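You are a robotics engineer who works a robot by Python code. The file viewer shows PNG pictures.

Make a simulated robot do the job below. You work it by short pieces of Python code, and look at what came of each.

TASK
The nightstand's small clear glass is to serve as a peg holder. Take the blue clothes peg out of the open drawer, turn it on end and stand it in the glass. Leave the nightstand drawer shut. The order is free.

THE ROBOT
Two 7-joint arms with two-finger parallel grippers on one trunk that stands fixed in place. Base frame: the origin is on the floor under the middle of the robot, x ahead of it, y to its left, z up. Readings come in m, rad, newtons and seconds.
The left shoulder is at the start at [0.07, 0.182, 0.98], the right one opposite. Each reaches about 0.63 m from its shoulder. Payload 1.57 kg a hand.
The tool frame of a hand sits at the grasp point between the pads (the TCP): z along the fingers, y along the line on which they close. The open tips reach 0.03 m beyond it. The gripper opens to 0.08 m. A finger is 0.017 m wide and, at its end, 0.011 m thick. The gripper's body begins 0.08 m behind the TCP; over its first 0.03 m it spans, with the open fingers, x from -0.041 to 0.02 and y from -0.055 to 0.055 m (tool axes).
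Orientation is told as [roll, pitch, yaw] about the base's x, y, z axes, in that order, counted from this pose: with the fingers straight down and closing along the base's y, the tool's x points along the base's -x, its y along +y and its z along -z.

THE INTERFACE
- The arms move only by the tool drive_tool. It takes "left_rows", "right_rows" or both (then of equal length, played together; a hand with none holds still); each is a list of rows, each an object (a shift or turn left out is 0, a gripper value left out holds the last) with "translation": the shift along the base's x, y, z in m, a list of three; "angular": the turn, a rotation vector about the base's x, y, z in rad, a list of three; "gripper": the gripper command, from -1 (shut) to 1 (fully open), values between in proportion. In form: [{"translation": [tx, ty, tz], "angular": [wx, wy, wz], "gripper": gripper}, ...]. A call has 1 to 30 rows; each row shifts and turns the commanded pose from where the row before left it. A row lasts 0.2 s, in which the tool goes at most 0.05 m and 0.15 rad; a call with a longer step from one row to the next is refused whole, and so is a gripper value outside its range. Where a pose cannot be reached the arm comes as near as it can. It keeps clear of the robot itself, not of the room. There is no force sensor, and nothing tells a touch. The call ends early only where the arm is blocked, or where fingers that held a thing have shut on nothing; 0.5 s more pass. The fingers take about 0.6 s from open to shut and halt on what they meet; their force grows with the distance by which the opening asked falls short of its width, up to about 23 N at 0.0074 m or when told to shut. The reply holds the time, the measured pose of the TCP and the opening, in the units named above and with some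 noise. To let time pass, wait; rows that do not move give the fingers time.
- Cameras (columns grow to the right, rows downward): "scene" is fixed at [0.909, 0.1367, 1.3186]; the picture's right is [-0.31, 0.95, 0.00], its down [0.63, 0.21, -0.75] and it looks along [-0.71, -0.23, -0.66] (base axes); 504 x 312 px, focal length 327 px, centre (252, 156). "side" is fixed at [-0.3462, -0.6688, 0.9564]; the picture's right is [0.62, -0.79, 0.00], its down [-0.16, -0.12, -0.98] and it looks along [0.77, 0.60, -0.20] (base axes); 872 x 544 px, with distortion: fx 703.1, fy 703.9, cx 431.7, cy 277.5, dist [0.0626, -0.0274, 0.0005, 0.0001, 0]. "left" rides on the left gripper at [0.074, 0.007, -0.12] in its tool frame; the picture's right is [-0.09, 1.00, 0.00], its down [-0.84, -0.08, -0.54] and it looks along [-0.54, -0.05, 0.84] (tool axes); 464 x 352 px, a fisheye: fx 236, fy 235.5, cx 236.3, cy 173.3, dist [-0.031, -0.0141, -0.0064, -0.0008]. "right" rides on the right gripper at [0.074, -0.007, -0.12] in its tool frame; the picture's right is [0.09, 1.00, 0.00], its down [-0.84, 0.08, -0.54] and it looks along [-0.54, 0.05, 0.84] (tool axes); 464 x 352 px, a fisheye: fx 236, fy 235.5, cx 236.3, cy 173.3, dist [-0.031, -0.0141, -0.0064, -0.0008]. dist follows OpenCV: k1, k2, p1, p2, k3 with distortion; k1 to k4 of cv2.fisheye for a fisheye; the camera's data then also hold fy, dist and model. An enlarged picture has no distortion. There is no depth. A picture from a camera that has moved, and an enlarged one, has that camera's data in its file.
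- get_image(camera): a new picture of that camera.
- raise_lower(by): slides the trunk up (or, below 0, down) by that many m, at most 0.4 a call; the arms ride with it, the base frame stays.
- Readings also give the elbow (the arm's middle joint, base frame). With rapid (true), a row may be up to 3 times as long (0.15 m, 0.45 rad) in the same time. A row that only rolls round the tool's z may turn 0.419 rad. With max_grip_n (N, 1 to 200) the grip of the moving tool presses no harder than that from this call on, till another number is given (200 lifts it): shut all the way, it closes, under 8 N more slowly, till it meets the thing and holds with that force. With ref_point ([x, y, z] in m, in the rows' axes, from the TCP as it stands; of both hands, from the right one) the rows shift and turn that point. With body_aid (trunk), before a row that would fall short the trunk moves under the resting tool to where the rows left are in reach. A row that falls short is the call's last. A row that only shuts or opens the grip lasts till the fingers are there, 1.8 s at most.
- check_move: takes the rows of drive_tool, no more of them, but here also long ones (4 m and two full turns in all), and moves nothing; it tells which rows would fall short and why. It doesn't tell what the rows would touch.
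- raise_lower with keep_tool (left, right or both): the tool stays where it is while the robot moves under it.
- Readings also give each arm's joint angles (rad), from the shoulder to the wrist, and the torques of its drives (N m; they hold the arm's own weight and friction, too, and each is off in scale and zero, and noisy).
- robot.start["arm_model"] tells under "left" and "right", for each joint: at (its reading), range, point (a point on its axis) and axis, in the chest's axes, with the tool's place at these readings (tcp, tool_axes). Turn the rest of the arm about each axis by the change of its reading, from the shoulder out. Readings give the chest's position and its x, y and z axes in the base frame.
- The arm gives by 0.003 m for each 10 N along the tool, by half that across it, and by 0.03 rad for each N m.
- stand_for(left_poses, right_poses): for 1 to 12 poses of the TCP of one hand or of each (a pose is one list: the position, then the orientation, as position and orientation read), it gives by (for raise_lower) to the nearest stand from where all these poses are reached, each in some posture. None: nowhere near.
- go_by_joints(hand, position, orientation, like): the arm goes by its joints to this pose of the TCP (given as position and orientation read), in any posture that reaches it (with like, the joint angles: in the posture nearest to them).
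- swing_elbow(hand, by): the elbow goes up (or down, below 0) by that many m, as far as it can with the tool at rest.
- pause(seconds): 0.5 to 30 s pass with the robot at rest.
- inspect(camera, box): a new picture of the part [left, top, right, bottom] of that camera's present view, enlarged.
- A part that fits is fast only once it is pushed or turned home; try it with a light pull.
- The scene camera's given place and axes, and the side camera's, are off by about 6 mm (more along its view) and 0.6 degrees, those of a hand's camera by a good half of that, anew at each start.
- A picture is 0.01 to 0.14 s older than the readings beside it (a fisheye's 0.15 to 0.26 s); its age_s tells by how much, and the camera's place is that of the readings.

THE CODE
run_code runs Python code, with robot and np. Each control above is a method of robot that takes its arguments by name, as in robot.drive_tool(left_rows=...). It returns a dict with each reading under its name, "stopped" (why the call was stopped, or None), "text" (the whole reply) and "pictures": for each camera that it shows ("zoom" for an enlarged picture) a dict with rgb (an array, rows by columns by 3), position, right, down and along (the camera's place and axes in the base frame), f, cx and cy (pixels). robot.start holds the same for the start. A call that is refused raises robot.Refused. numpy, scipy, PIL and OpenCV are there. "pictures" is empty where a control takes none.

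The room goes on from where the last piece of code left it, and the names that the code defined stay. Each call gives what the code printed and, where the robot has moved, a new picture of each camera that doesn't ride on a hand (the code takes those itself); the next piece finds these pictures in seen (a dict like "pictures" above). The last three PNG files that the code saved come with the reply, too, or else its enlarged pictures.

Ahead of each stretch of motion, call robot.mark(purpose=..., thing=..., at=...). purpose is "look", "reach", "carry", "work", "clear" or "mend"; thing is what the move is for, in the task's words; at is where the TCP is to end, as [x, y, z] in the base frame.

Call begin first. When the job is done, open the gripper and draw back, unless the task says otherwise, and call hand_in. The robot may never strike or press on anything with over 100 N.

Request:
begin()

```text
The code runs in /workdir/runs/start0.
time: 0.0
left_position: [0.3452, 0.2519, 0.9467]
left_orientation: [0.0, 0.0, -0.001]
left_grip_width: 0.08
left_joint angles: [-0.464, 2.354, 0.731, 1.536, 2.253, -1.681, 0.466]
left_joint torques: [4.26, 2.92, 2.12, -1.15, 0.01, -0.04, -0.11]
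left_elbow: [0.1574, 0.3263, 1.1213]
right_position: [0.2894, -0.3512, 1.0009]
right_orientation: [-0.001, 0.001, 0.0]
right_grip_width: 0.0803
right_joint angles: [-0.106, 2.253, 0.44, 1.316, 2.204, -1.963, 0.07]
right_joint torques: [2.87, 6.02, 2.33, -1.22, -0.03, -0.01, 0.02]
right_elbow: [0.1057, -0.3456, 1.1227]
trunk travel left (down, up): [-0.618, 0.322]
chest position: [0.0018, -0.0008, 0.9795]
chest axes: [[1.0, 0.0004, -0.0019], [-0.0004, 1.0, 0.0004], [0.0019, -0.0004, 1.0]]
at 0 s; pictures: scene, side
```

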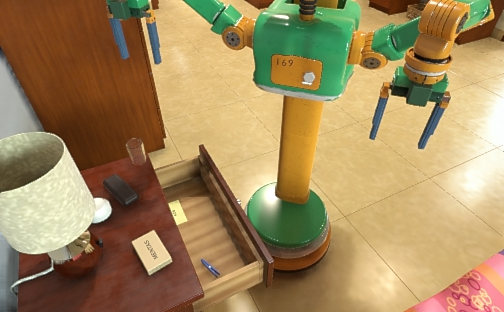

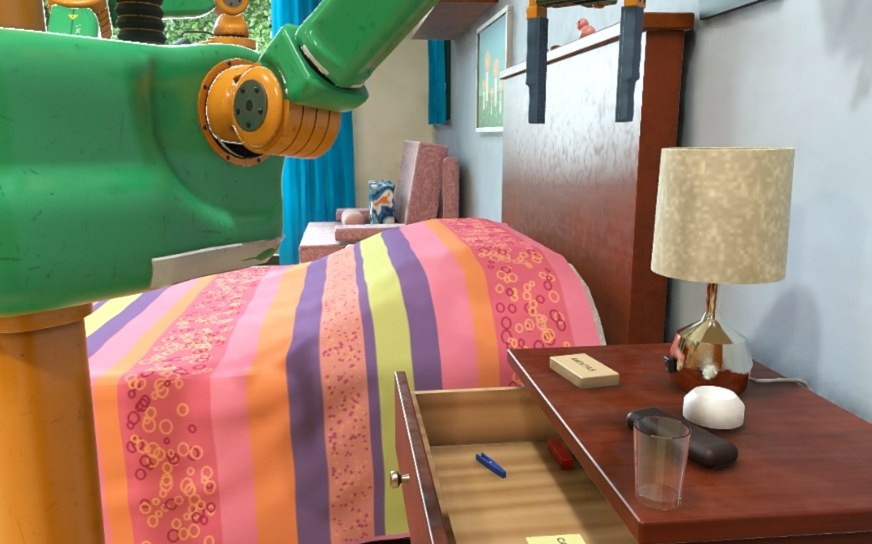

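```python
from PIL import Image
import cv2, json
print(robot.start.keys())
print(robot.start['arm_model'])
for c,p in robot.start['pictures'].items():
    print(c,{k:v for k,v in p.items() if k!='rgb'})
def sv(p,name,s=1):
    im=Image.fromarray(p['rgb'])
    if s!=1: im=im.resize((im.width*s,im.height*s),Image.LANCZOS)
    im.save(name)
z1=robot.inspect(camera='scene',box=[100,120,300,312])['pictures']['zoom']
z2=robot.inspect(camera='side',box=[370,330,710,544])['pictures']['zoom']
print({k:v for k,v in z1.items() if k!='rgb'},z1['rgb'].shape)
print({k:v for k,v in z2.items() if k!='rgb'},z2['rgb'].shape)
```

```text
dict_keys(['stopped', 'text', 'time', 'left_position', 'left_orientation', 'left_grip_width', 'left_joint angles', 'left_joint torques', 'left_elbow', 'right_position', 'right_orientation', 'right_grip_width', 'right_joint angles', 'right_joint torques', 'right_elbow', 'trunk travel left (down, up)', 'chest position', 'chest axes', 'pictures', 'arm_model'])
{'left': {'at': [-0.46391, 2.35462, 0.73112, 1.53606, 2.25392, -1.6804, 0.466], 'range': [[-1.15192, 2.96706], [-0.40143, 2.56563], [-2.56563, 2.56563], [0.03491, 2.51327], [-2.86234, 2.86234], [-2.00713, 2.00713], [-3.00197, 3.00197]], 'point': [[0.0681, 0.1302, -0.0001], [0.0681, 0.1825, -0.0002], [0.0888, 0.2289, 0.0412], [0.1565, 0.3266, 0.1399], [0.2201, 0.314, 0.1613], [0.3418, 0.2528, 0.1768], [0.342, 0.2528, 0.1218]], 'axis': [[0.0, -1.0, 0.0004], [0.8952, -0.0002, -0.4457], [-0.3147, -0.7084, -0.6317], [0.3627, 0.5253, -0.7697], [-0.8875, 0.4465, -0.1135], [-0.4493, -0.8934, -0.0014], [-0.0043, 0.0006, 1.0]], 'slides': [False, False, False, False, False, False, False], 'tcp': [0.3427, 0.2527, -0.0332], 'tool_axes': [[-1.0, 0.0, -0.0043], [0.0, 1.0, -0.0006], [0.0043, -0.0006, -1.0]]}, 'right':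 {'at': [-0.10681, 2.2527, 0.43947, 1.31545, 2.20487, -1.96297, 0.06929], 'range': [[-1.15192, 2.96706], [-0.40143, 2.56563], [-2.56563, 2.56563], [0.03491, 2.51327], [-2.86234, 2.86234], [-2.00713, 2.00713], [-3.00197, 3.00197]], 'point': [[0.0681, -0.1294, 0.0], [0.0681, -0.1816, 0.0], [0.0725, -0.2324, 0.0411], [0.1035, -0.3451, 0.1422], [0.159, -0.3593, 0.1793], [0.2853, -0.3506, 0.232], [0.2854, -0.3507, 0.177]], 'axis': [[0.0, -1.0, 0.0004], [-0.9945, 0.0, 0.1047], [0.066, -0.7761, 0.6272], [-0.3495, 0.5707, 0.743], [0.921, 0.0635, 0.3844], [0.0684, -0.9977, 0.0011], [0.0025, -0.0009, -1.0]], 'slides': [False, False, False, False, False, False, False], 'tcp': [0.2858, -0.3508, 0.022], 'tool_axes': [[-1.0, 0.0009, -0.0026], [0.0009, 1.0, -0.0009], [0.0025, -0.0009, -1.0]]}}
scene {'position': array([0.909 , 0.1367, 1.3186]), 'right': array([-0.3126,  0.9499,  0.    ]), 'down': array([ 0.6309,  0.2076, -0.7476]), 'along': array([-0.7101, -0.2337, -0.6641]), 'f': 326.6, 'cx': 252.0, 'cy': 156.0, 'age_s': 0.102}
right {'position': array([ 0.216 , -0.3592,  1.1206]), 'right': array([-0.091 ,  0.9959,  0.0015]), 'down': array([0.8377, 0.0758, 0.5407]), 'along': array([ 0.5384,  0.0504, -0.8412]), 'f': 236.0, 'cx': 236.3, 'cy': 173.3, 'fy': 235.5, 'dist': array([-0.031 , -0.0141, -0.0064, -0.0008]), 'model': 'fisheye', 'age_s': 0.243}
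left {'position': array([0.2724, 0.2583, 1.066 ]), 'right': array([0.0928, 0.9957, 0.0011]), 'down': array([ 0.8366, -0.0785,  0.5422]), 'along': array([ 0.54  , -0.0493, -0.8403]), 'f': 236.0, 'cx': 236.3, 'cy': 173.3, 'fy': 235.5, 'dist': array([-0.031 , -0.0141, -0.0064, -0.0008]), 'model': 'fisheye', 'age_s': 0.207}
side {'position': array([-0.3462, -0.6688,  0.9564]), 'right': array([ 0.617, -0.787,  0.   ]), 'down': array([-0.1577, -0.1237, -0.9797]), 'along': array([ 0.771 ,  0.6044, -0.2004]), 'f': 703.1, 'cx': 431.7, 'cy': 277.5, 'fy': 703.9, 'dist': array([ 0.0626, -0.0274,  0.0005,  0.0001,  0.    ]), 'model': 'radial', 'age_s': 0.044}
{'position': array([0.909 , 0.1367, 1.3186]), 'right': array([-0.3126,  0.9499,  0.    ]), 'down': array([ 0.6309,  0.2076, -0.7476]), 'along': array([-0.7101, -0.2337, -0.6641]), 'f': 530.7, 'cx': 336.5, 'cy': 58.5, 'age_s': 0.102} (312, 504, 3)
{'position': array([-0.3462, -0.6688,  0.9564]), 'right': array([ 0.617, -0.787,  0.   ]), 'down': array([-0.1577, -0.1237, -0.9797]), 'along': array([ 0.771 ,  0.6044, -0.2004]), 'f': 1808.8, 'cx': 160.6, 'cy': -133.6, 'age_s': 0.044} (545, 872, 3)
at 0 s; pictures: 002_zoom.png, 003_zoom.png
```

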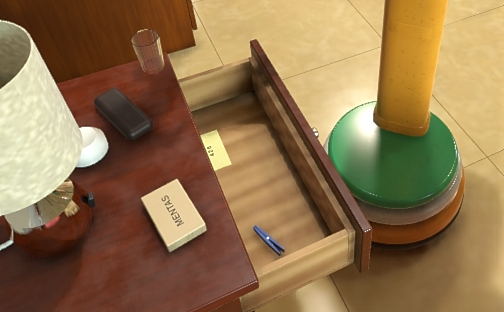

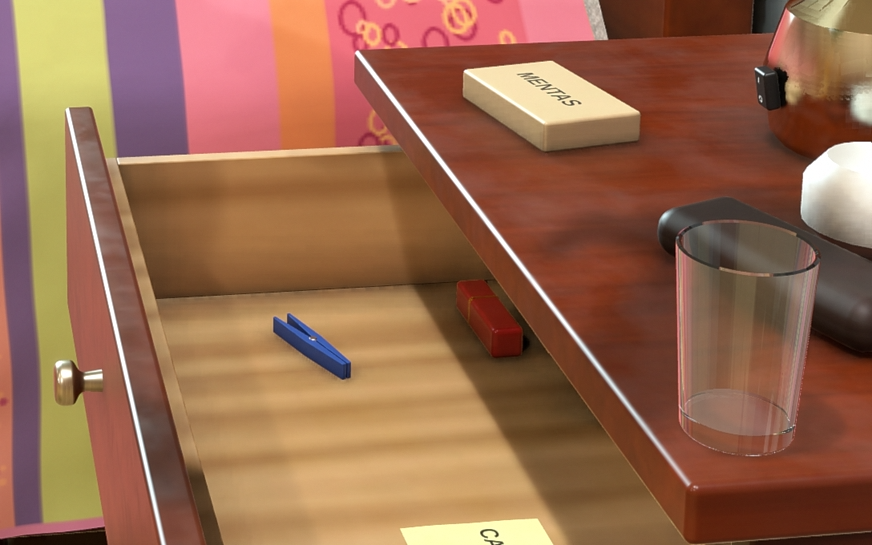

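```python
zs_peg=robot.inspect(camera='scene',box=[170,240,254,292])['pictures']['zoom']
zd_peg=robot.inspect(camera='side',box=[420,420,565,510])['pictures']['zoom']
zs_gl=robot.inspect(camera='scene',box=[95,125,179,177])['pictures']['zoom']
zd_gl=robot.inspect(camera='side',box=[570,405,760,525])['pictures']['zoom']
hl=robot.get_image(camera='left')['pictures']['left']
hr=robot.get_image(camera='right')['pictures']['right']
sv(zs_peg,'a.png',2); sv(zd_peg,'b.png'); sv(zs_gl,'c.png',2); sv(zd_gl,'d.png'); sv(hl,'hl.png',2); sv(hr,'hr.png',2)
```

```text
at 0 s; pictures: d.png, hl.png, hr.png
```

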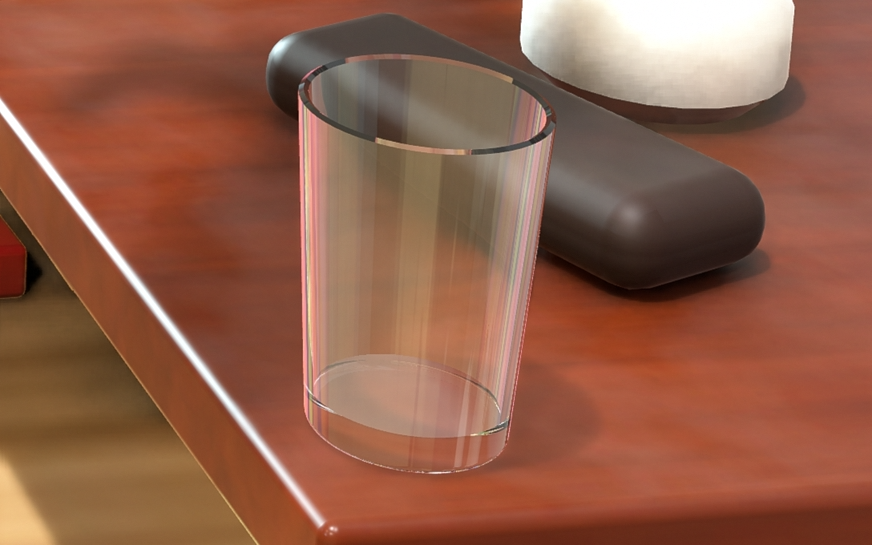

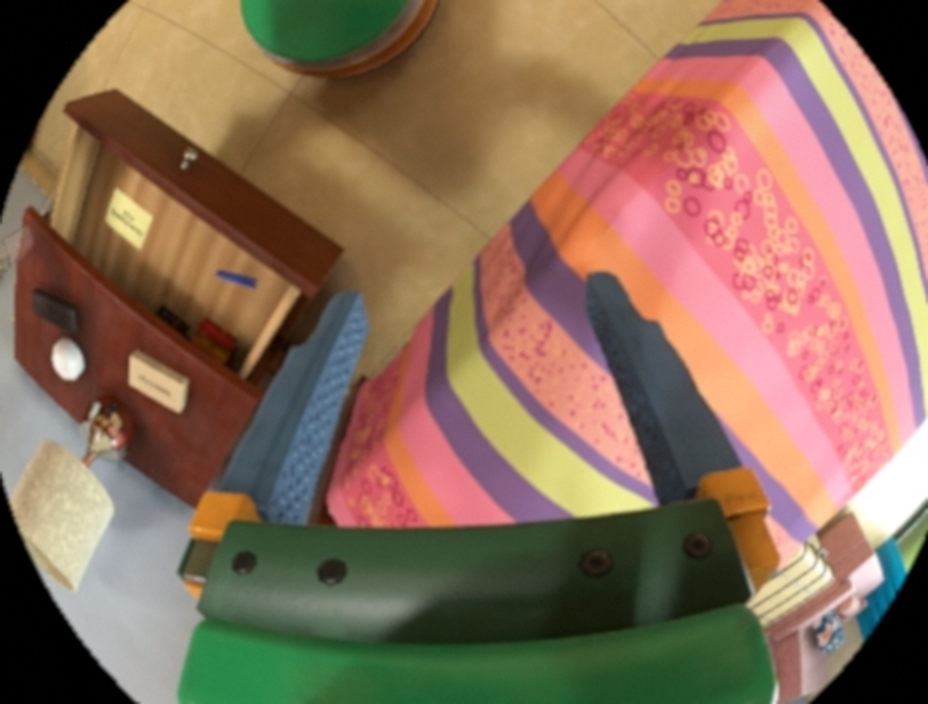

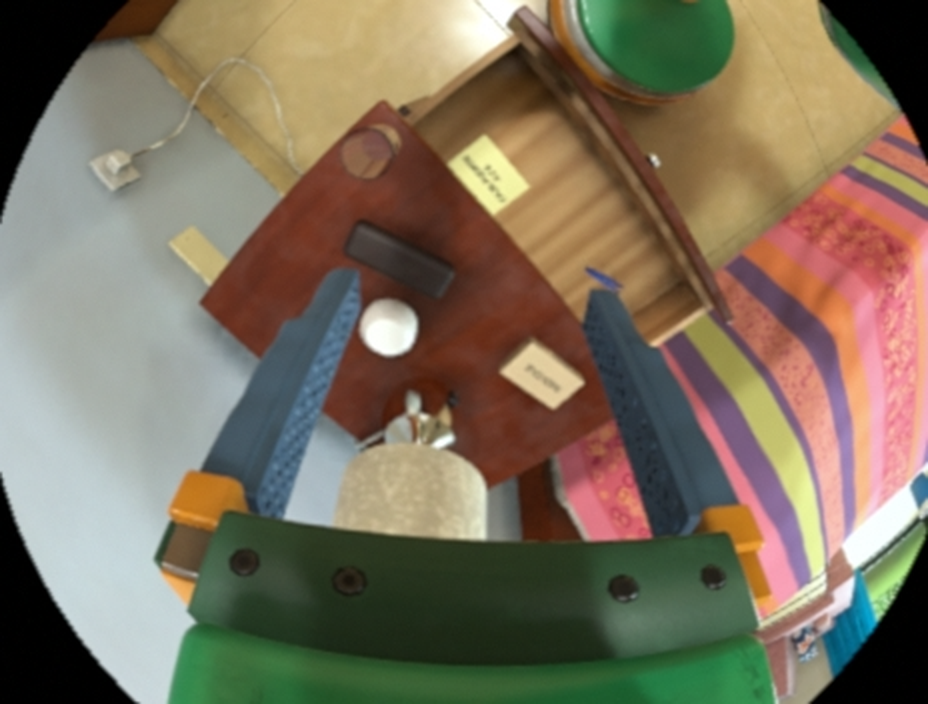

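View /workdir/runs/start0/a.png

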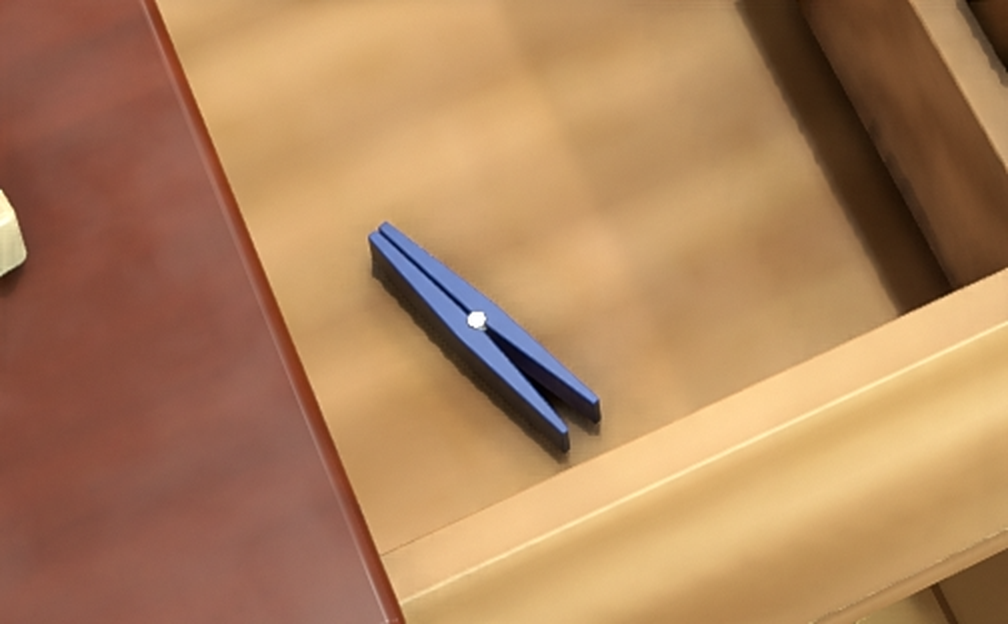

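View /workdir/runs/start0/b.png

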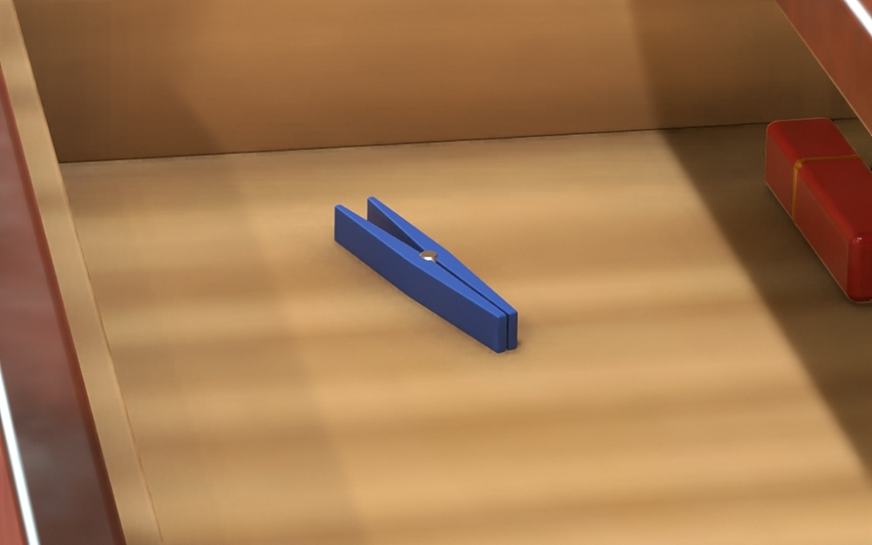

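View /workdir/runs/start0/c.png

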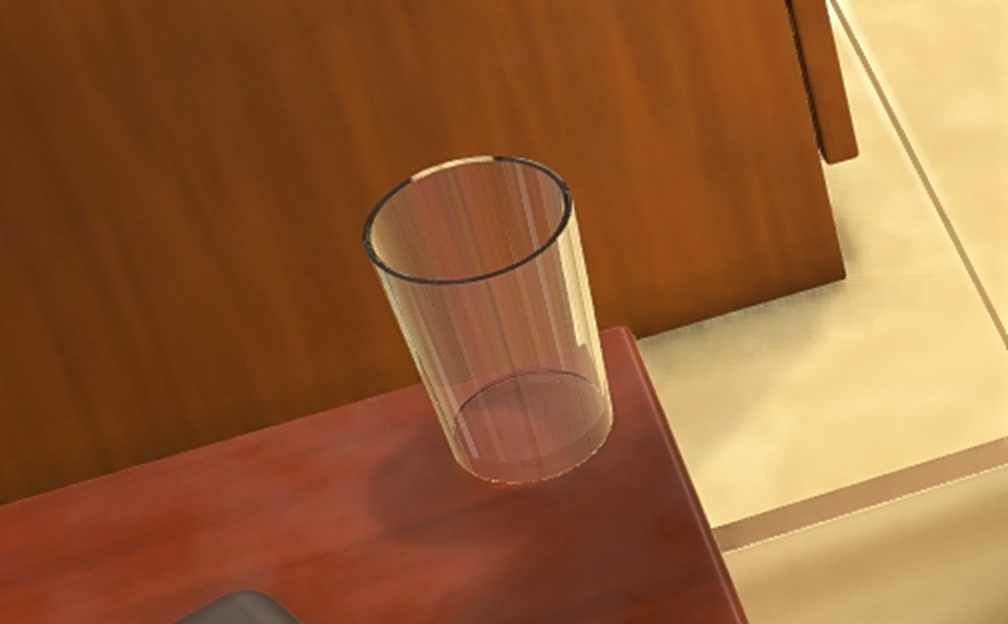

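```python
np.set_printoptions(precision=4,suppress=True)
def ray(p,u,v,s=1):
    u/=s; v/=s
    fx=p['f']; fy=p.get('fy',fx)
    K=np.array([[fx,0,p['cx']],[0,fy,p['cy']],[0,0,1.]])
    m=p.get('model')
    pt=np.array([[[u,v]]],float)
    if m=='fisheye': x,y=cv2.fisheye.undistortPoints(pt,K,np.array(p['dist'],float))[0,0]
    elif m=='radial': x,y=cv2.undistortPoints(pt,K,np.array(p['dist'],float))[0,0]
    else: x,y=(u-p['cx'])/fx,(v-p['cy'])/fy
    d=x*np.array(p['right'])+y*np.array(p['down'])+np.array(p['along'])
    return np.array(p['position']),d/np.linalg.norm(d)
def tri(*rs):
    A=np.zeros((3,3));b=np.zeros(3)
    for o,d in rs:
        M=np.eye(3)-np.outer(d,d);A+=M;b+=M@o
    X=np.linalg.solve(A,b)
    return X,np.array([np.linalg.norm(np.cross(X-o,d)) for o,d in rs])
def onz(r,z):
    o,d=r; return o+d*(z-o[2])/d[2]
def proj(p,X,s=1):
    X=np.atleast_2d(X)-np.array(p['position'])
    c=np.stack([X@p['right'],X@p['down'],X@p['along']],1)
    fx=p['f']; fy=p.get('fy',fx)
    K=np.array([[fx,0,p['cx']],[0,fy,p['cy']],[0,0,1.]])
    m=p.get('model')
    if m=='fisheye': uv=cv2.fisheye.projectPoints(c[None],np.zeros(3),np.zeros(3),K,np.array(p['dist'],float))[0][0]
    elif m=='radial': uv=cv2.projectPoints(c,np.zeros(3),np.zeros(3),K,np.array(p['dist'],float))[0][:,0]
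    else: uv=c[:,:2]/c[:,2:]*[fx,fy]+[p['cx'],p['cy']]
    return uv*s
print('pivot',tri(ray(zs_peg,477,320,2),ray(zd_peg,428,256)))
print('jaw',tri(ray(zs_peg,379,229,2),ray(zd_peg,506,315)))
print('tailA',tri(ray(zs_peg,564,431,2),ray(zd_peg,372,198)))
print('tailB',tri(ray(zs_peg,595,401,2),ray(zd_peg,339,206)))
print('tailB bot',tri(ray(zs_peg,596,422,2),ray(zd_peg,337,240)))
print('jaw bot',tri(ray(zs_peg,374,274,2),ray(zd_peg,515,348)))
print('rim',tri(ray(zs_gl,468,220,2),ray(zd_gl,427,104)), tri(ray(zs_gl,468,220,2),ray(zd_gl,427,104),ray(hr,366,153,2)))
print('gl base',tri(ray(zs_gl,533,428,2),ray(zd_gl,405,428)))
print('corner FR',tri(ray(zs_gl,626,328,2),ray(zd_gl,328,530)), tri(ray(zs_gl,626,328,2),ray(zd_gl,328,530),ray(hr,385,100,2)))
print('corner FL',tri(ray(z1,257,283),ray(z2,358,53)))
print('front top left',tri(ray(z1,367,231),ray(z2,78,109)))
print('knob',tri(ray(z1,316,133),ray(z2,63,382),ray(hr,655,160,2),ray(hl,190,154,2)))
print('peg 4',tri(ray(zs_peg,477,320,2),ray(zd_peg,428,256),ray(hr,603,278,2),ray(hl,236,278,2)))
```

```text
pivot (array([ 0.4876, -0.1286,  0.4699]), array([0.0006, 0.0006]))
jaw (array([ 0.473 , -0.1608,  0.4698]), array([0.0007, 0.0007]))
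tailA (array([ 0.5069, -0.0984,  0.4695]), array([0.0007, 0.0007]))
tailB (array([ 0.4977, -0.0944,  0.4695]), array([0.0006, 0.0006]))
tailB bot (array([ 0.4977, -0.0944,  0.46  ]), array([0.0003, 0.0003]))
jaw bot (array([ 0.4786, -0.1605,  0.4587]), array([0.0004, 0.0004]))
rim (array([ 0.2858, -0.4507,  0.6818]), array([0.0008, 0.0008])) (array([ 0.2886, -0.4504,  0.6823]), array([0.0024, 0.0012, 0.0027]))
gl base (array([ 0.2847, -0.4514,  0.6085]), array([0.0006, 0.0006]))
corner FR (array([ 0.2389, -0.4524,  0.606 ]), array([0.0011, 0.0011])) (array([ 0.2413, -0.4508,  0.6061]), array([0.002 , 0.002 , 0.0019]))
corner FL (array([ 0.6195, -0.0742,  0.6022]), array([0.0004, 0.0004]))
front top left (array([0.4808, 0.0456, 0.5762]), array([0.0003, 0.0003]))
knob (array([ 0.2848, -0.1113,  0.5234]), array([0.0047, 0.0036, 0.0017, 0.0058]))
peg 4 (array([ 0.4919, -0.1267,  0.4685]), array([0.0049, 0.0009, 0.004 , 0.0079]))
at 0 s; pictures: none, as the robot has not moved
```

```python
g1=robot.inspect(camera='scene',box=[300,0,504,160])['pictures']['zoom']
g2=robot.inspect(camera='side',box=[480,0,700,137])['pictures']['zoom']
w1=robot.inspect(camera='scene',box=[170,230,302,312])['pictures']['zoom']
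w2=robot.inspect(camera='side',box=[380,340,620,490])['pictures']['zoom']
w3=robot.inspect(camera='scene',box=[130,135,262,217])['pictures']['zoom']
sv(w1,'w1.png',2); sv(w2,'w2.png'); sv(w3,'w3.png',2); sv(g1,'g1.png',2); sv(g2,'g2.png')
```

```text
at 0 s; pictures: w3.png, g1.png, g2.png
```

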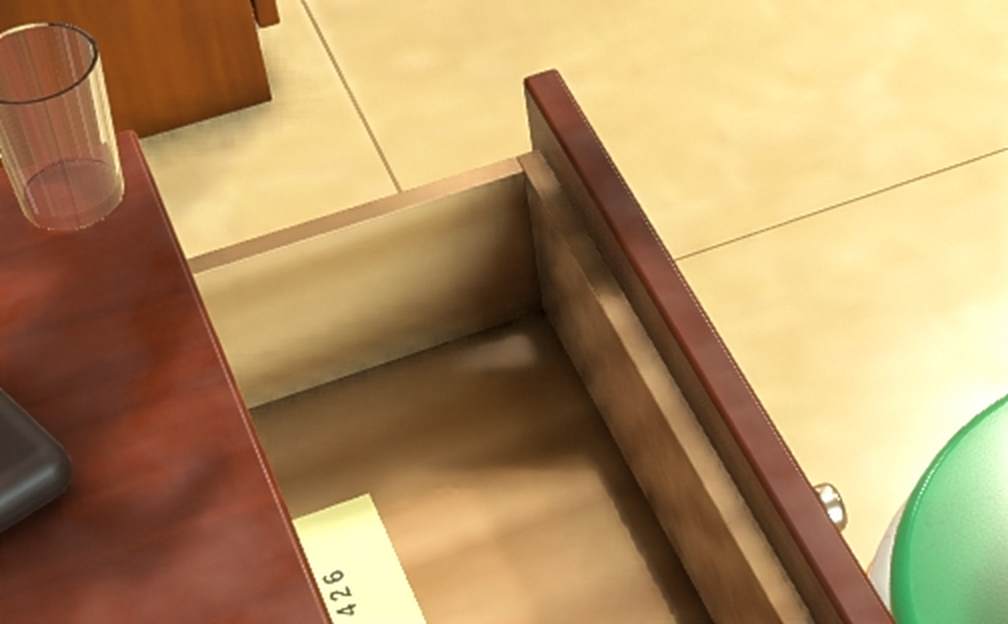

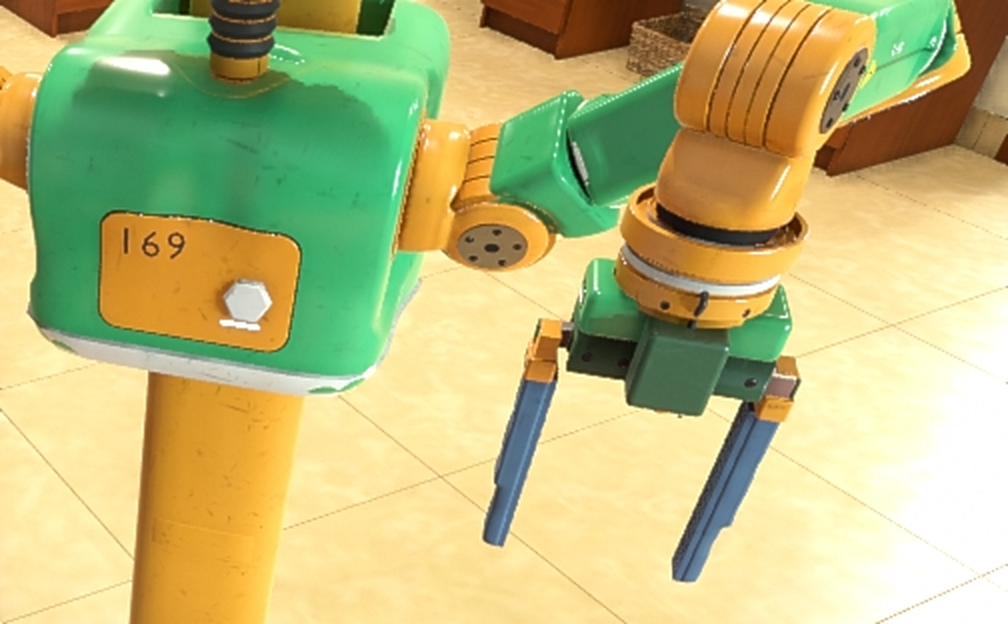

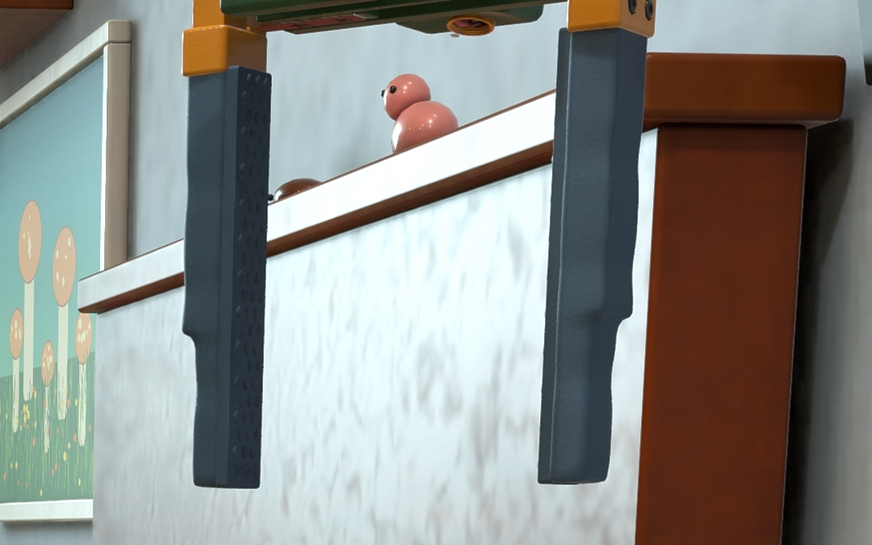

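View /workdir/runs/start0/w1.png

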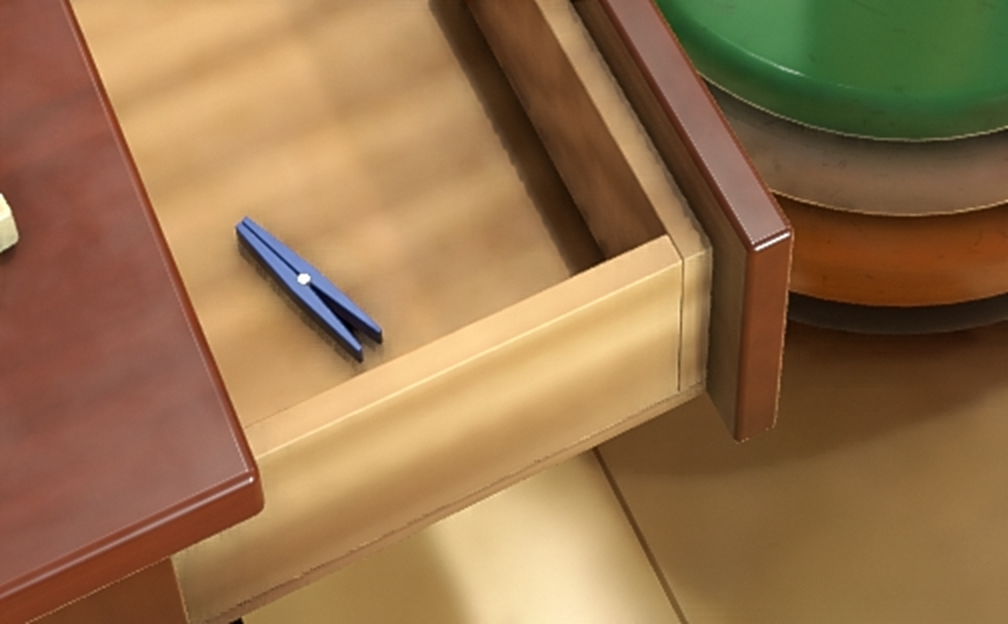

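View /workdir/runs/start0/w2.png

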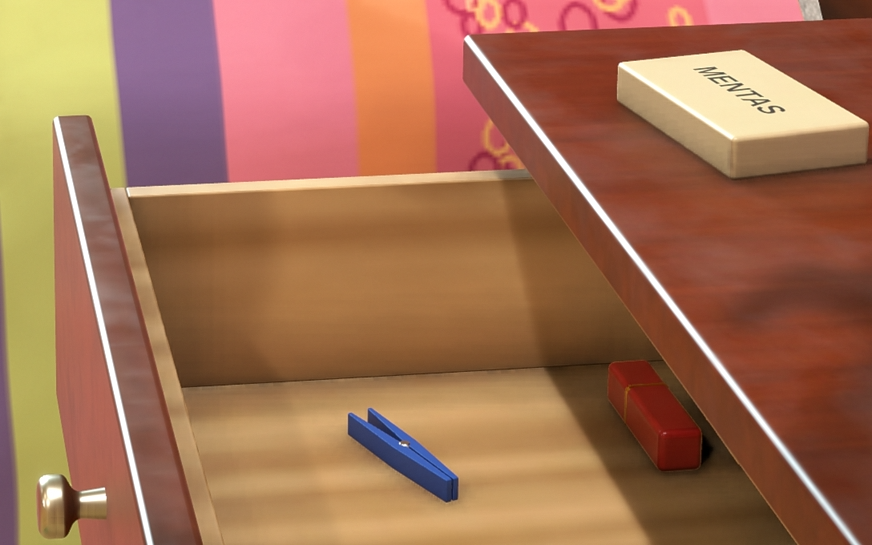

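```python
FR=tri(ray(zs_gl,630,326,2),ray(zd_gl,325,530))[0]; FL=tri(ray(w1,258,476,2),ray(w2,464,36))[0]
print(FR,FL)
e1=(FL-FR);e1[2]=0;W=np.linalg.norm(e1);e1/=W; nn=np.array([-e1[1],e1[0],0]); ez=np.array([0,0,1.])
O=FR.copy();O[2]=0
def N(X): return np.array([(X-O)@e1,(X-O)@nn,X[2]])
def B(a,b,z): return O+a*e1+b*nn+z*ez
print(e1,nn,W,np.degrees(np.arctan2(e1[1],e1[0])))
for nm,a,b in [('inner corner top',(667,235),(131,196)),('outer',(683,260),(127,188)),('front in',(751,248),(91,116)),('front out',(793,229),(54,117))]:
    X,e=tri(ray(w1,*a,2),ray(w2,*b));print(nm,X,N(X),e)
print('floor corner',N(onz(ray(w2,183,387),0.46)),N(onz(ray(w2,600,364),0.46)))
print('front right top',N(onz(ray(w3,556,69,2),0.577)),N(onz(ray(w3,526,77,2),0.577)))
print('side r',N(onz(ray(w3,524,171,2),0.545)),N(onz(ray(w3,195,274,2),0.545)))
X,e=tri(ray(w3,832,505,2),ray(w2,52,506));print('knob',X,N(X),e)
piv=tri(ray(zs_peg,477,320,2),ray(zd_peg,428,256))[0]
jaw=tri(ray(zs_peg,379,229,2),ray(zd_peg,508,315))[0]
tail=(tri(ray(zs_peg,564,431,2),ray(zd_peg,372,198))[0]+tri(ray(zs_peg,595,401,2),ray(zd_peg,339,206))[0])/2
print('peg',N(jaw),N(piv),N(tail),np.linalg.norm(tail-jaw),np.degrees(np.arctan2(*(tail-jaw)[[1,0]])))
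# glass
for p,pts,s,z in [(zs_gl,[(363,243),(574,197),(440,285),(490,156)],2,0.682),(zd_gl,[(298,92),(556,120),(450,155),(400,54)],1,0.682),(zd_gl,[(304,408),(508,440),(430,473)],1,0.607),(zs_gl,[(454,450),(613,410),(520,483)],2,0.607)]:
    P=np.array([onz(ray(p,*q,s),z) for q in pts]);print(P[:,:2].tolist(),np.linalg.norm(P[0]-P[1]),(P[0]+P[1])/2)
# finger tips
rp=np.array(robot.start['right_position']);lp=np.array(robot.start['left_position'])
for sy in(1,-1):
  print('R',proj(g2,[rp+[sx*0.0085,sy*yy,-0.03] for sx in(-1,1) for yy in(0.04,0.051)]).round(0).tolist())
  print('L',proj(g1,[lp+[sx*0.0085,sy*yy,-0.03] for sx in(-1,1) for yy in(0.04,0.051)],2).round(0).tolist())
sc=robot.start['pictures']['scene'];sd=robot.start['pictures']['side']
X,e=tri(ray(sc,22,160),ray(sd,728,149));print('shade top',X,N(X),e, np.linalg.norm(X-sd['position'])*66/703*0.86)
X,e=tri(ray(sc,50,220),ray(sd,719,275));print('shade bot',X,N(X),e)
```

```text
[ 0.2381 -0.4518  0.6062] [ 0.6166 -0.0738  0.6042]
[0.7076 0.7066 0.    ] [-0.7066  0.7076  0.    ] 0.5349433403572509 44.961722222474975
inner corner top [0.4743 0.0075 0.5507] [0.4917 0.1581 0.5507] [0.001 0.001]
outer [0.4814 0.0155 0.5505] [0.5024 0.1587 0.5505] [0.0009 0.0009]
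front in [0.4855 0.0396 0.5776] [0.5223 0.1729 0.5776] [0.001 0.001]
front out [0.4742 0.0512 0.5776] [0.5226 0.189  0.5776] [0.0006 0.0006]
floor corner [0.4907 0.1343 0.46  ] [ 0.4919 -0.0567  0.46  ]
front right top [0.009  0.1902 0.577 ] [0.0082 0.1757 0.577 ]
side r [0.0347 0.1615 0.545 ] [0.0339 0.0071 0.545 ]
knob [ 0.2787 -0.1157  0.5235] [0.2663 0.2092 0.5235] [0.0019 0.0019]
peg [0.3719 0.0397 0.4698] [0.405  0.0524 0.4699] [0.4381 0.0647 0.4695] 0.07083575129960183 65.676940088455
[[0.30221204810133406, -0.46974381461334885], [0.26930801455098374, -0.42902073744166086], [0.31032929933230935, -0.4417032190602121], [0.2613779234446002, -0.45915193666546467]] 0.05235498484589443 [ 0.2858 -0.4494  0.682 ]
[[0.275573481091312, -0.4274901733417159], [0.294776324405894, -0.47531128742058953], [0.2642538281566706, -0.4642126405047665], [0.30898921468526147, -0.4368279675920921]] 0.051532593017516906 [ 0.2852 -0.4514  0.682 ]
[[0.28281789841151633, -0.4303167005281989], [0.2965604937971729, -0.46999873139113363], [0.27294822738377605, -0.4618543738803671]] 0.04199431510741391 [ 0.2897 -0.4502  0.607 ]
[[0.29748881407100947, -0.4671576610719738], [0.27026986576710077, -0.4354174673805757], [0.3031562143907591, -0.4431833134078657]] 0.04181280954849033 [ 0.2839 -0.4513  0.607 ]
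R [[235.0, 465.0], [196.0, 466.0], [268.0, 466.0], [230.0, 467.0]]
L [[678.0, 552.0], [701.0, 556.0], [679.0, 572.0], [703.0, 577.0]]
R [[540.0, 461.0], [586.0, 460.0], [570.0, 462.0], [615.0, 461.0]]
L [[511.0, 521.0], [489.0, 517.0], [510.0, 541.0], [488.0, 536.0]]
shade top [ 0.6299 -0.3892  0.9311] [ 0.3215 -0.2326  0.9311] [0.0048 0.0048] 0.08200608185862962
shade bot [ 0.6413 -0.393   0.7668] [ 0.3269 -0.2433  0.7668] [0.0012 0.0012]
at 0 s; pictures: none, as the robot has not moved
```

```python
from scipy.spatial.transform import Rotation as Ro, Slerp
from scipy.optimize import least_squares
R0=np.diag([-1.,1,-1])
def Rm(o): return Ro.from_euler('xyz',o).as_matrix()@R0
def ori(R): return Ro.from_matrix(R@R0.T).as_euler('xyz')
d2r=np.pi/180
am=robot.start['arm_model']['right']
def fk(q,chest):
    T=np.eye(4);pts=[]
    for i in range(7):
        p=np.array(am['point'][i]);ax=np.array(am['axis'][i]);ax=ax/np.linalg.norm(ax)
        pts.append(T[:3,:3]@p+T[:3,3]+chest)
        R=Ro.from_rotvec(ax*(q[i]-am['at'][i])).as_matrix();M=np.eye(4);M[:3,:3]=R;M[:3,3]=p-R@p;T=T@M
    return T[:3,:3]@am['tcp']+T[:3,3]+chest,T[:3,:3]@np.array(am['tool_axes']).T,np.array(pts)
lo,hi=np.array(am['range']).T
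def ik(P,R,q0,chest):
    def f(q):
        p,r,_=fk(q,chest);return np.r_[(p-P)*10,Ro.from_matrix(r@R.T).as_rotvec()*2,0.02*(q-q0)]
    s=least_squares(f,np.clip(q0,lo+.011,hi-.011),bounds=(lo+.01,hi-.01));return s.x,np.linalg.norm(s.fun[:6])
Rg=Rm([0,-45*d2r,45*d2r]); apex_t=np.array([0.0085,0,0.03])
Pg=B(0.376,0.058,0.465)-Rg@apex_t
print('Pg',Pg)
Rp=Rm([0,45*d2r,90*d2r]); Pp=np.array([0.286,-0.451,0.69])-Rp@apex_t
Rk=Rm([0,-20*d2r,0]); 
poses=[list(Pg)+list(ori(Rg)),list(Pp)+list(ori(Rp)),list(Pp+[0,0,0.08])+list(ori(Rp))]
print(robot.stand_for(right_poses=poses)['text'])
for dz in(-0.08,-0.12,-0.16):
  chest=np.array(robot.start['chest position'])+[0,0,dz]
  q=np.array(robot.start['right_joint angles']);p,r,_=fk(q,chest)
  print('dz',dz)
  for P,R in[(Pg+[0,0,0.17],Rg),(Pg,Rg),(Pg+[0,0,0.17],Rg),(Pp+[0,0,.08],Rp),(Pp,Rp)]:
    sl=Slerp([0,1],Ro.from_matrix([r,R]))
    for t in np.linspace(0.1,1,10): q,e=ik(p+(P-p)*t,sl(t).as_matrix(),q,chest)
    p,r,pts=fk(q,chest);print(q.round(2),round(e,3),'elbow',pts[3].round(3),'wrist',pts[5].round(3))
zg=robot.inspect(camera='side',box=[590,412,735,515])['pictures']['zoom'];sv(zg,'zg.png',2)
```

```text
Pg [ 0.4524 -0.1559  0.4922]
by: -0.2
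dz -0.08
[-1.14  2.29  0.52  1.77  2.71 -0.08 -1.01] 0.013 elbow [ 0.216 -0.339  0.945] wrist [ 0.347 -0.26   0.812]
[-1.14  2.56  0.13  1.85  2.    0.27 -0.14] 1.229 elbow [ 0.246 -0.301  0.956] wrist [ 0.316 -0.261  0.77 ]
[-1.02  2.54  0.19  1.77  1.39  0.28  0.52] 0.0 elbow [ 0.237 -0.302  0.976] wrist [ 0.347 -0.261  0.811]
[-0.26  2.56 -0.14  2.16 -1.6   1.2   2.35] 0.0 elbow [ 0.137 -0.306  1.068] wrist [ 0.286 -0.275  0.934]
[-0.62  2.48 -0.1   2.15 -1.85  1.13  2.69] 0.0 elbow [ 0.188 -0.317  1.026] wrist [ 0.286 -0.275  0.854]
dz -0.12
[-1.11  2.15  0.72  1.83  1.95 -0.3  -0.29] 0.0 elbow [ 0.195 -0.357  0.904] wrist [ 0.347 -0.261  0.811]
[-1.14  2.56  0.15  1.82  1.93  0.28 -0.07] 0.877 elbow [ 0.246 -0.3    0.916] wrist [ 0.322 -0.26   0.733]
[-0.85  2.56  0.14  1.83  1.12  0.27  0.85] 0.0 elbow [ 0.222 -0.301  0.965] wrist [ 0.347 -0.261  0.811]
[-0.12  2.56 -0.11  2.11 -1.5   1.3   2.18] 0.0 elbow [ 0.114 -0.305  1.036] wrist [ 0.286 -0.275  0.934]
[-0.42  2.48 -0.11  2.17 -1.74  1.19  2.52] 0.0 elbow [ 0.16  -0.318  1.007] wrist [ 0.286 -0.275  0.854]
dz -0.16
[-0.95  2.13  0.71  1.85  2.03 -0.42 -0.29] 0.0 elbow [ 0.184 -0.359  0.881] wrist [ 0.347 -0.261  0.811]
[-1.14  2.56  0.17  1.79  1.83  0.3   0.04] 0.532 elbow [ 0.246 -0.3    0.876] wrist [ 0.329 -0.259  0.696]
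[-0.69  2.56  0.13  1.85  0.71  0.28  1.3 ] 0.0 elbow [ 0.203 -0.301  0.948] wrist [ 0.347 -0.261  0.811]
[-0.03  2.56 -0.05  2.02 -1.42  1.42  2.02] 0.0 elbow [ 0.097 -0.304  1.   ] wrist [ 0.286 -0.275  0.934]
[-0.25  2.48 -0.1   2.16 -1.64  1.28  2.35] 0.0 elbow [ 0.133 -0.318  0.98 ] wrist [ 0.286 -0.275  0.854]
at 0 s; pictures: scene, side, zg.png
```

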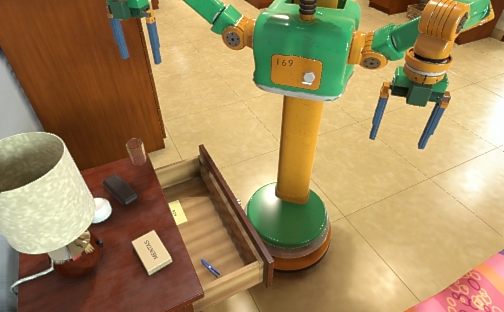

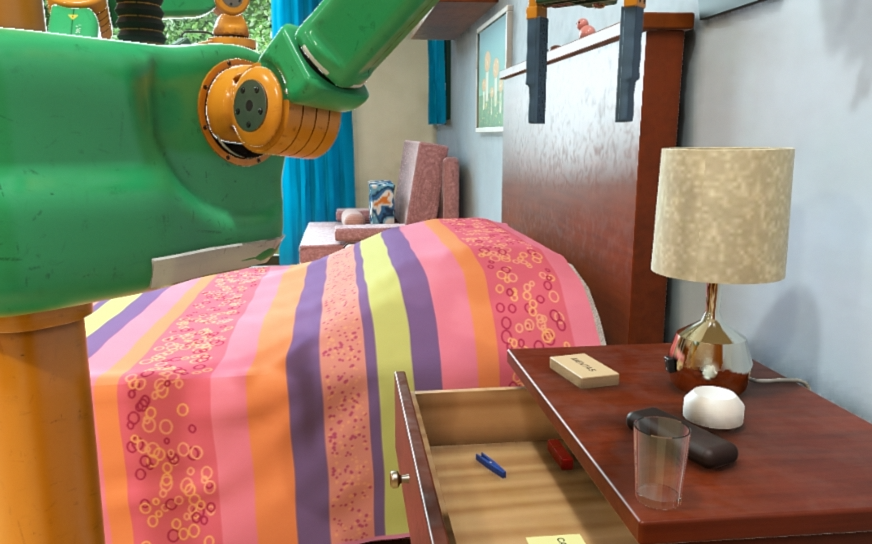

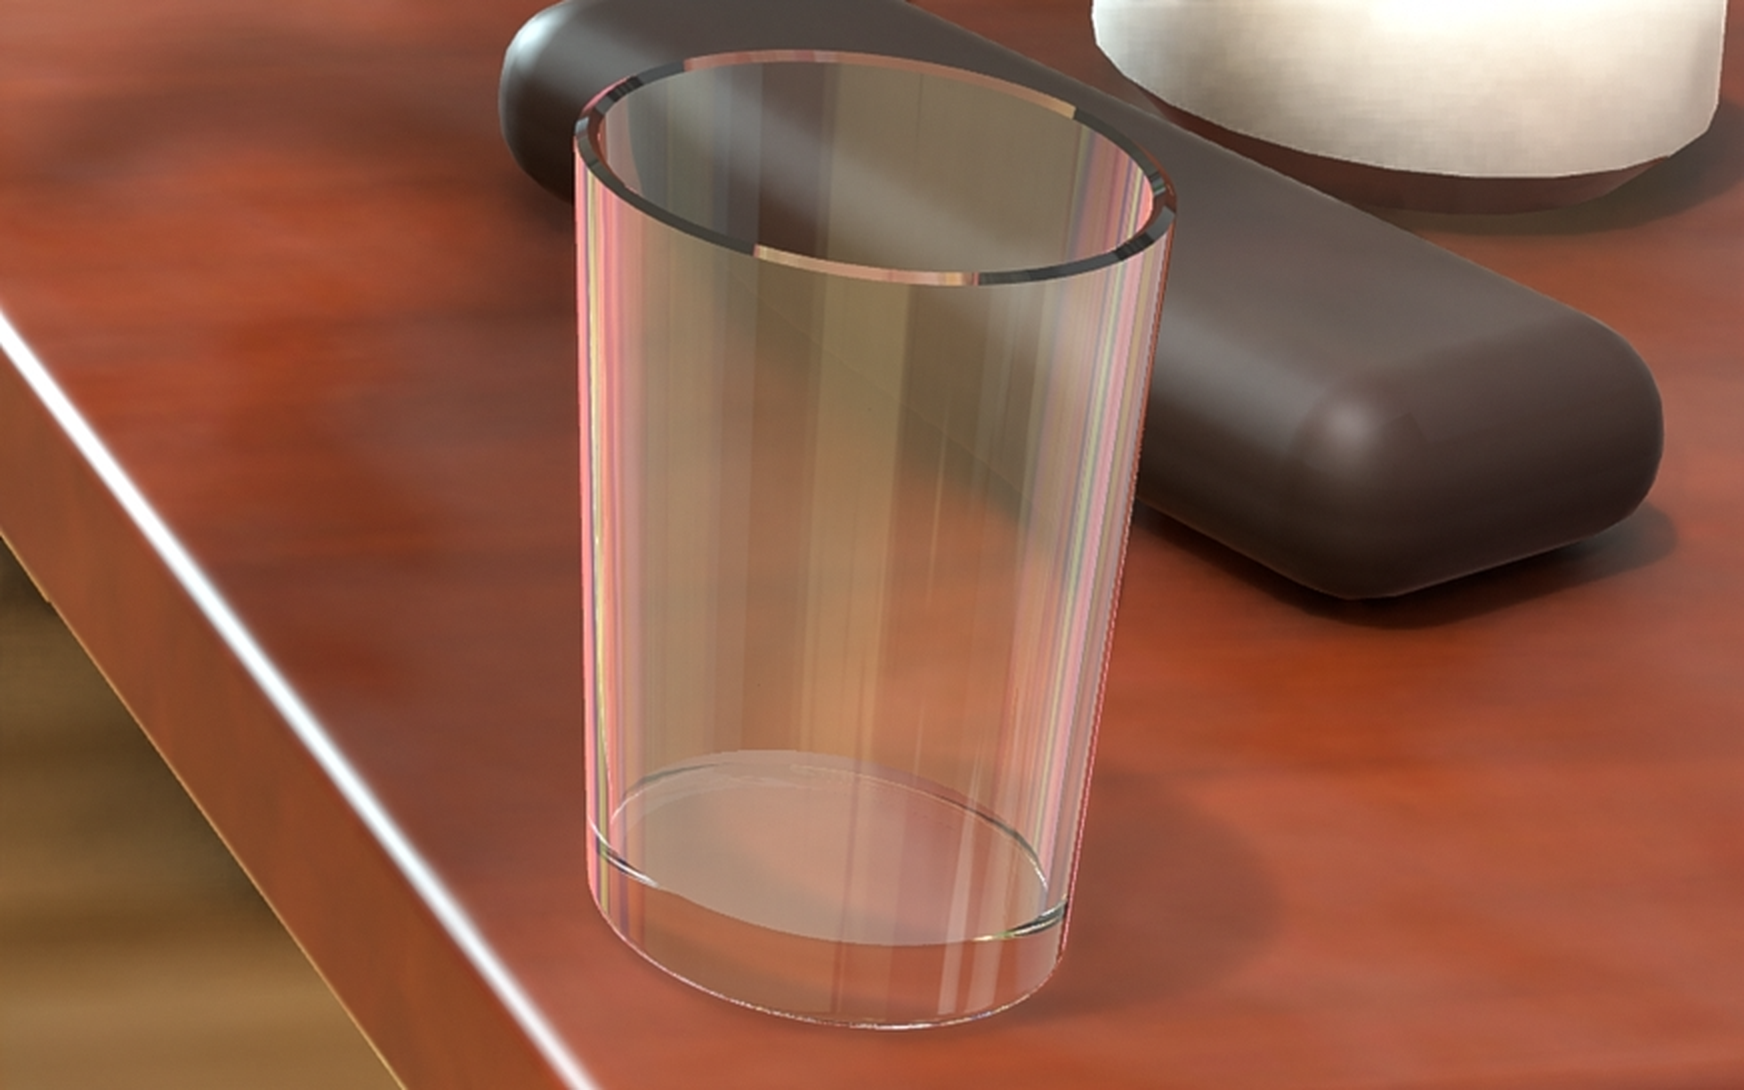

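```python
def setarm(s):
    global am,lo,hi
    am=robot.start['arm_model'][s];lo,hi=np.array(am['range']).T
def sim(q,chest,ways,n=6):
    p,r,_=fk(q,chest);out=[]
    for P,R in ways:
        sl=Slerp([0,1],Ro.from_matrix([r,R]));em=0
        for t in np.linspace(1/n,1,n):
            q,e=ik(p+(P-p)*t,sl(t).as_matrix(),q,chest);em=max(em,e)
        p,r,pts=fk(q,chest);out.append((q,em,pts))
    return out
def onplane(r,p0,nv):
    o,d=r;return o+d*((p0-o)@nv)/(d@nv)
print('carcass',N(onplane(ray(w1,172,555,2),B(0.524,0,0),e1)),N(onplane(ray(w1,188,622,2),B(0.524,0,0),e1)))
setarm('right')
c0=np.array(robot.start['chest position'])
for dz in(-0.24,-0.27,-0.30):
    o=sim(np.array(robot.start['right_joint angles']),c0+[0,0,dz],[(Pg+[0,0,0.1],Rg),(Pg,Rg),(Pg+[0,0,0.17],Rg),(Pp+[0,0,.08],Rp),(Pp,Rp)])
    print(dz)
    for q,e,pts in o: print(q.round(2),round(e,3),'elbow',pts[3].round(3),'wrist',pts[5].round(3))
    if dz==-0.27: qp=o[-2][0]
ch=c0+[0,0,-0.27]
for arm in('right','left'):
  setarm(arm)
  for a,n0,n1 in[(0.266,0.24,0.02),(0.35,0.215,-0.005)]:
    for az,tl in([(-45,15),(-45,30),(-90,20),(-90,35),(-110,30)] if arm=='right' else [(-45,20),(-45,45),(-70,45),(-90,45)]):
        R=Rm([0,tl*d2r,(az+180)*d2r]) if arm=='right' else Rm([0,-tl*d2r,az*d2r])
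        q0=qp if arm=='right' else np.array(robot.start['left_joint angles'])
        o=sim(q0,ch,[(B(a,n0,0.52)-R[:,2]*0.03,R),(B(a,n1,0.52)-R[:,2]*0.03,R)],4)
        print(arm,a,az,tl,[(x[0].round(2).tolist(),round(float(x[1]),3)) for x in o])
setarm('right')
```

```text
carcass [ 0.524  -0.0282  0.559 ] [ 0.524  -0.0288  0.5122]
-0.24
[-0.92  2.13  0.71  1.85  2.04 -0.45 -0.29] 0.0 elbow [ 0.182 -0.36   0.804] wrist [ 0.347 -0.261  0.741]
[-1.14  2.32  0.48  1.78  2.85 -0.05 -1.13] 0.066 elbow [ 0.22  -0.335  0.787] wrist [ 0.345 -0.257  0.648]
[-0.48  2.41  0.31  1.8   2.85 -0.48 -0.8 ] 0.0 elbow [ 0.166 -0.322  0.878] wrist [ 0.347 -0.261  0.811]
[ 0.04  2.56  0.11  1.74  1.79 -1.67 -1.41] 0.0 elbow [ 0.085 -0.301  0.924] wrist [ 0.286 -0.275  0.934]
[-0.02  2.46  0.01  2.02  1.66 -1.53 -1.11] 0.0 elbow [ 0.096 -0.32   0.909] wrist [ 0.286 -0.275  0.854]
-0.27
[-0.82  2.13  0.73  1.84  2.11 -0.55 -0.29] 0.0 elbow [ 0.176 -0.359  0.785] wrist [ 0.347 -0.261  0.741]
[-1.14  2.2   0.65  1.8   2.05 -0.2  -0.39] 0.0 elbow [ 0.204 -0.352  0.751] wrist [ 0.347 -0.261  0.641]
[-0.66  2.18  0.79  1.74  2.26 -0.77 -0.31] 0.0 elbow [ 0.167 -0.353  0.809] wrist [ 0.347 -0.261  0.811]
[-0.07  2.37  0.46  1.6   1.6  -1.98 -1.49] 0.0 elbow [ 0.1   -0.328  0.871] wrist [ 0.286 -0.275  0.934]
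[-0.07  2.19  0.35  1.93  1.52 -1.91 -1.2 ] 0.0 elbow [ 0.1   -0.356  0.841] wrist [ 0.286 -0.275  0.854]
-0.3
[-0.75  2.14  0.76  1.81  2.17 -0.64 -0.3 ] 0.0 elbow [ 0.171 -0.358  0.765] wrist [ 0.347 -0.261  0.741]
[-1.03  2.17  0.66  1.84  2.04 -0.3  -0.34] 0.0 elbow [ 0.194 -0.355  0.734] wrist [ 0.347 -0.261  0.641]
[-0.63  2.21  0.86  1.66  2.3  -0.88 -0.31] 0.0 elbow [ 0.166 -0.348  0.787] wrist [ 0.347 -0.261  0.811]
[-0.08  2.46  0.46  1.43  1.63 -1.98 -1.62] 0.0 elbow [ 0.103 -0.311  0.854] wrist [ 0.286 -0.275  0.934]
[-0.04  2.28  0.36  1.83  1.58 -1.91 -1.3 ] 0.0 elbow [ 0.097 -0.343  0.827] wrist [ 0.286 -0.275  0.854]
right 0.266 -45 15 [([-1.14, 2.56, 1.46, 2.46, 1.76, -1.52, -0.52], 0.255), ([-1.14, 2.26, 1.18, 1.76, 1.56, -1.48, -1.52], 0.0)]
right 0.266 -45 30 [([-1.14, 2.56, 1.47, 2.5, 1.7, -1.61, -0.49], 0.636), ([-1.14, 2.3, 1.13, 2.04, 1.28, -1.53, -1.18], 0.0)]
right 0.266 -90 20 [([-1.14, 2.56, 1.41, 2.29, 1.9, -1.57, 0.07], 0.507), ([-1.14, 2.56, 1.05, 1.46, 1.71, -1.59, -0.81], 0.012)]
right 0.266 -90 35 [([-1.14, 2.56, 1.39, 2.3, 1.9, -1.66, 0.08], 0.937), ([-1.14, 2.56, 1.05, 1.66, 1.55, -1.68, -0.62], 0.306)]
right 0.266 -110 30 [([-1.14, 2.56, 1.34, 2.17, 2.0, -1.62, 0.3], 0.771), ([-1.14, 2.56, 1.04, 1.47, 1.71, -1.67, -0.48], 0.385)]
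right 0.35 -45 15 [([-1.14, 2.56, 1.36, 2.18, 1.67, -1.39, -0.81], 0.545), ([-1.14, 2.56, 1.05, 1.38, 1.7, -1.29, -1.64], 0.209)]
right 0.35 -45 30 [([-1.14, 2.56, 1.37, 2.33, 1.51, -1.48, -0.68], 0.829), ([-1.14, 2.56, 1.05, 1.64, 1.38, -1.32, -1.32], 0.199)]
right 0.35 -90 20 [([-1.14, 2.56, 1.35, 2.06, 1.81, -1.46, -0.16], 0.87), ([-1.14, 2.56, 1.07, 1.4, 1.68, -1.41, -0.86], 0.607)]
right 0.35 -90 35 [([-1.14, 2.56, 1.35, 2.11, 1.77, -1.56, -0.14], 1.286), ([-1.14, 2.56, 1.08, 1.56, 1.5, -1.5, -0.73], 0.874)]
right 0.35 -110 30 [([-1.14, 2.56, 1.32, 1.98, 1.91, -1.52, 0.1], 1.183), ([-1.14, 2.56, 1.08, 1.42, 1.67, -1.5, -0.53], 0.978)]
left 0.266 -45 20 [([-1.14, 2.56, 1.36, 2.46, 1.46, -0.87, 1.15], 0.916), ([-1.14, 2.56, 1.22, 2.12, 1.46, -0.52, 0.84], 2.292)]
left 0.266 -45 45 [([-1.14, 2.56, 1.2, 2.5, 0.98, -0.71, 1.37], 0.804), ([-1.14, 2.56, 1.14, 2.19, 0.88, -0.4, 1.27], 1.982)]
left 0.266 -70 45 [([-1.14, 2.56, 1.08, 2.5, 0.85, -0.51, 1.11], 0.369), ([-1.14, 2.56, 1.1, 2.11, 1.25, -0.24, 0.62], 1.854)]
left 0.266 -90 45 [([-1.14, 2.56, 1.04, 2.36, 1.41, -0.31, 0.28], 0.247), ([-1.14, 2.56, 1.09, 2.04, 1.97, -0.22, -0.31], 1.901)]
left 0.35 -45 20 [([-1.14, 2.56, 1.29, 2.23, 1.53, -0.9, 0.89], 0.595), ([-1.14, 2.56, 1.17, 1.96, 1.54, -0.51, 0.65], 2.17)]
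left 0.35 -45 45 [([-1.14, 2.56, 1.08, 2.49, 0.7, -0.81, 1.53], 0.29), ([-1.14, 2.56, 1.08, 2.02, 0.98, -0.34, 1.1], 1.817)]
left 0.35 -70 45 [([-1.14, 2.55, 1.0, 2.26, 1.06, -0.41, 0.79], 0.001), ([-1.14, 2.56, 1.05, 1.94, 1.6, -0.21, 0.21], 1.76)]
left 0.35 -90 45 [([-1.14, 2.56, 0.95, 1.99, 2.38, -0.4, -0.8], 0.055), ([-1.14, 2.56, 1.04, 1.87, 2.31, -0.25, -0.72], 1.867)]
at 0 s; pictures: none, as the robot has not moved
```

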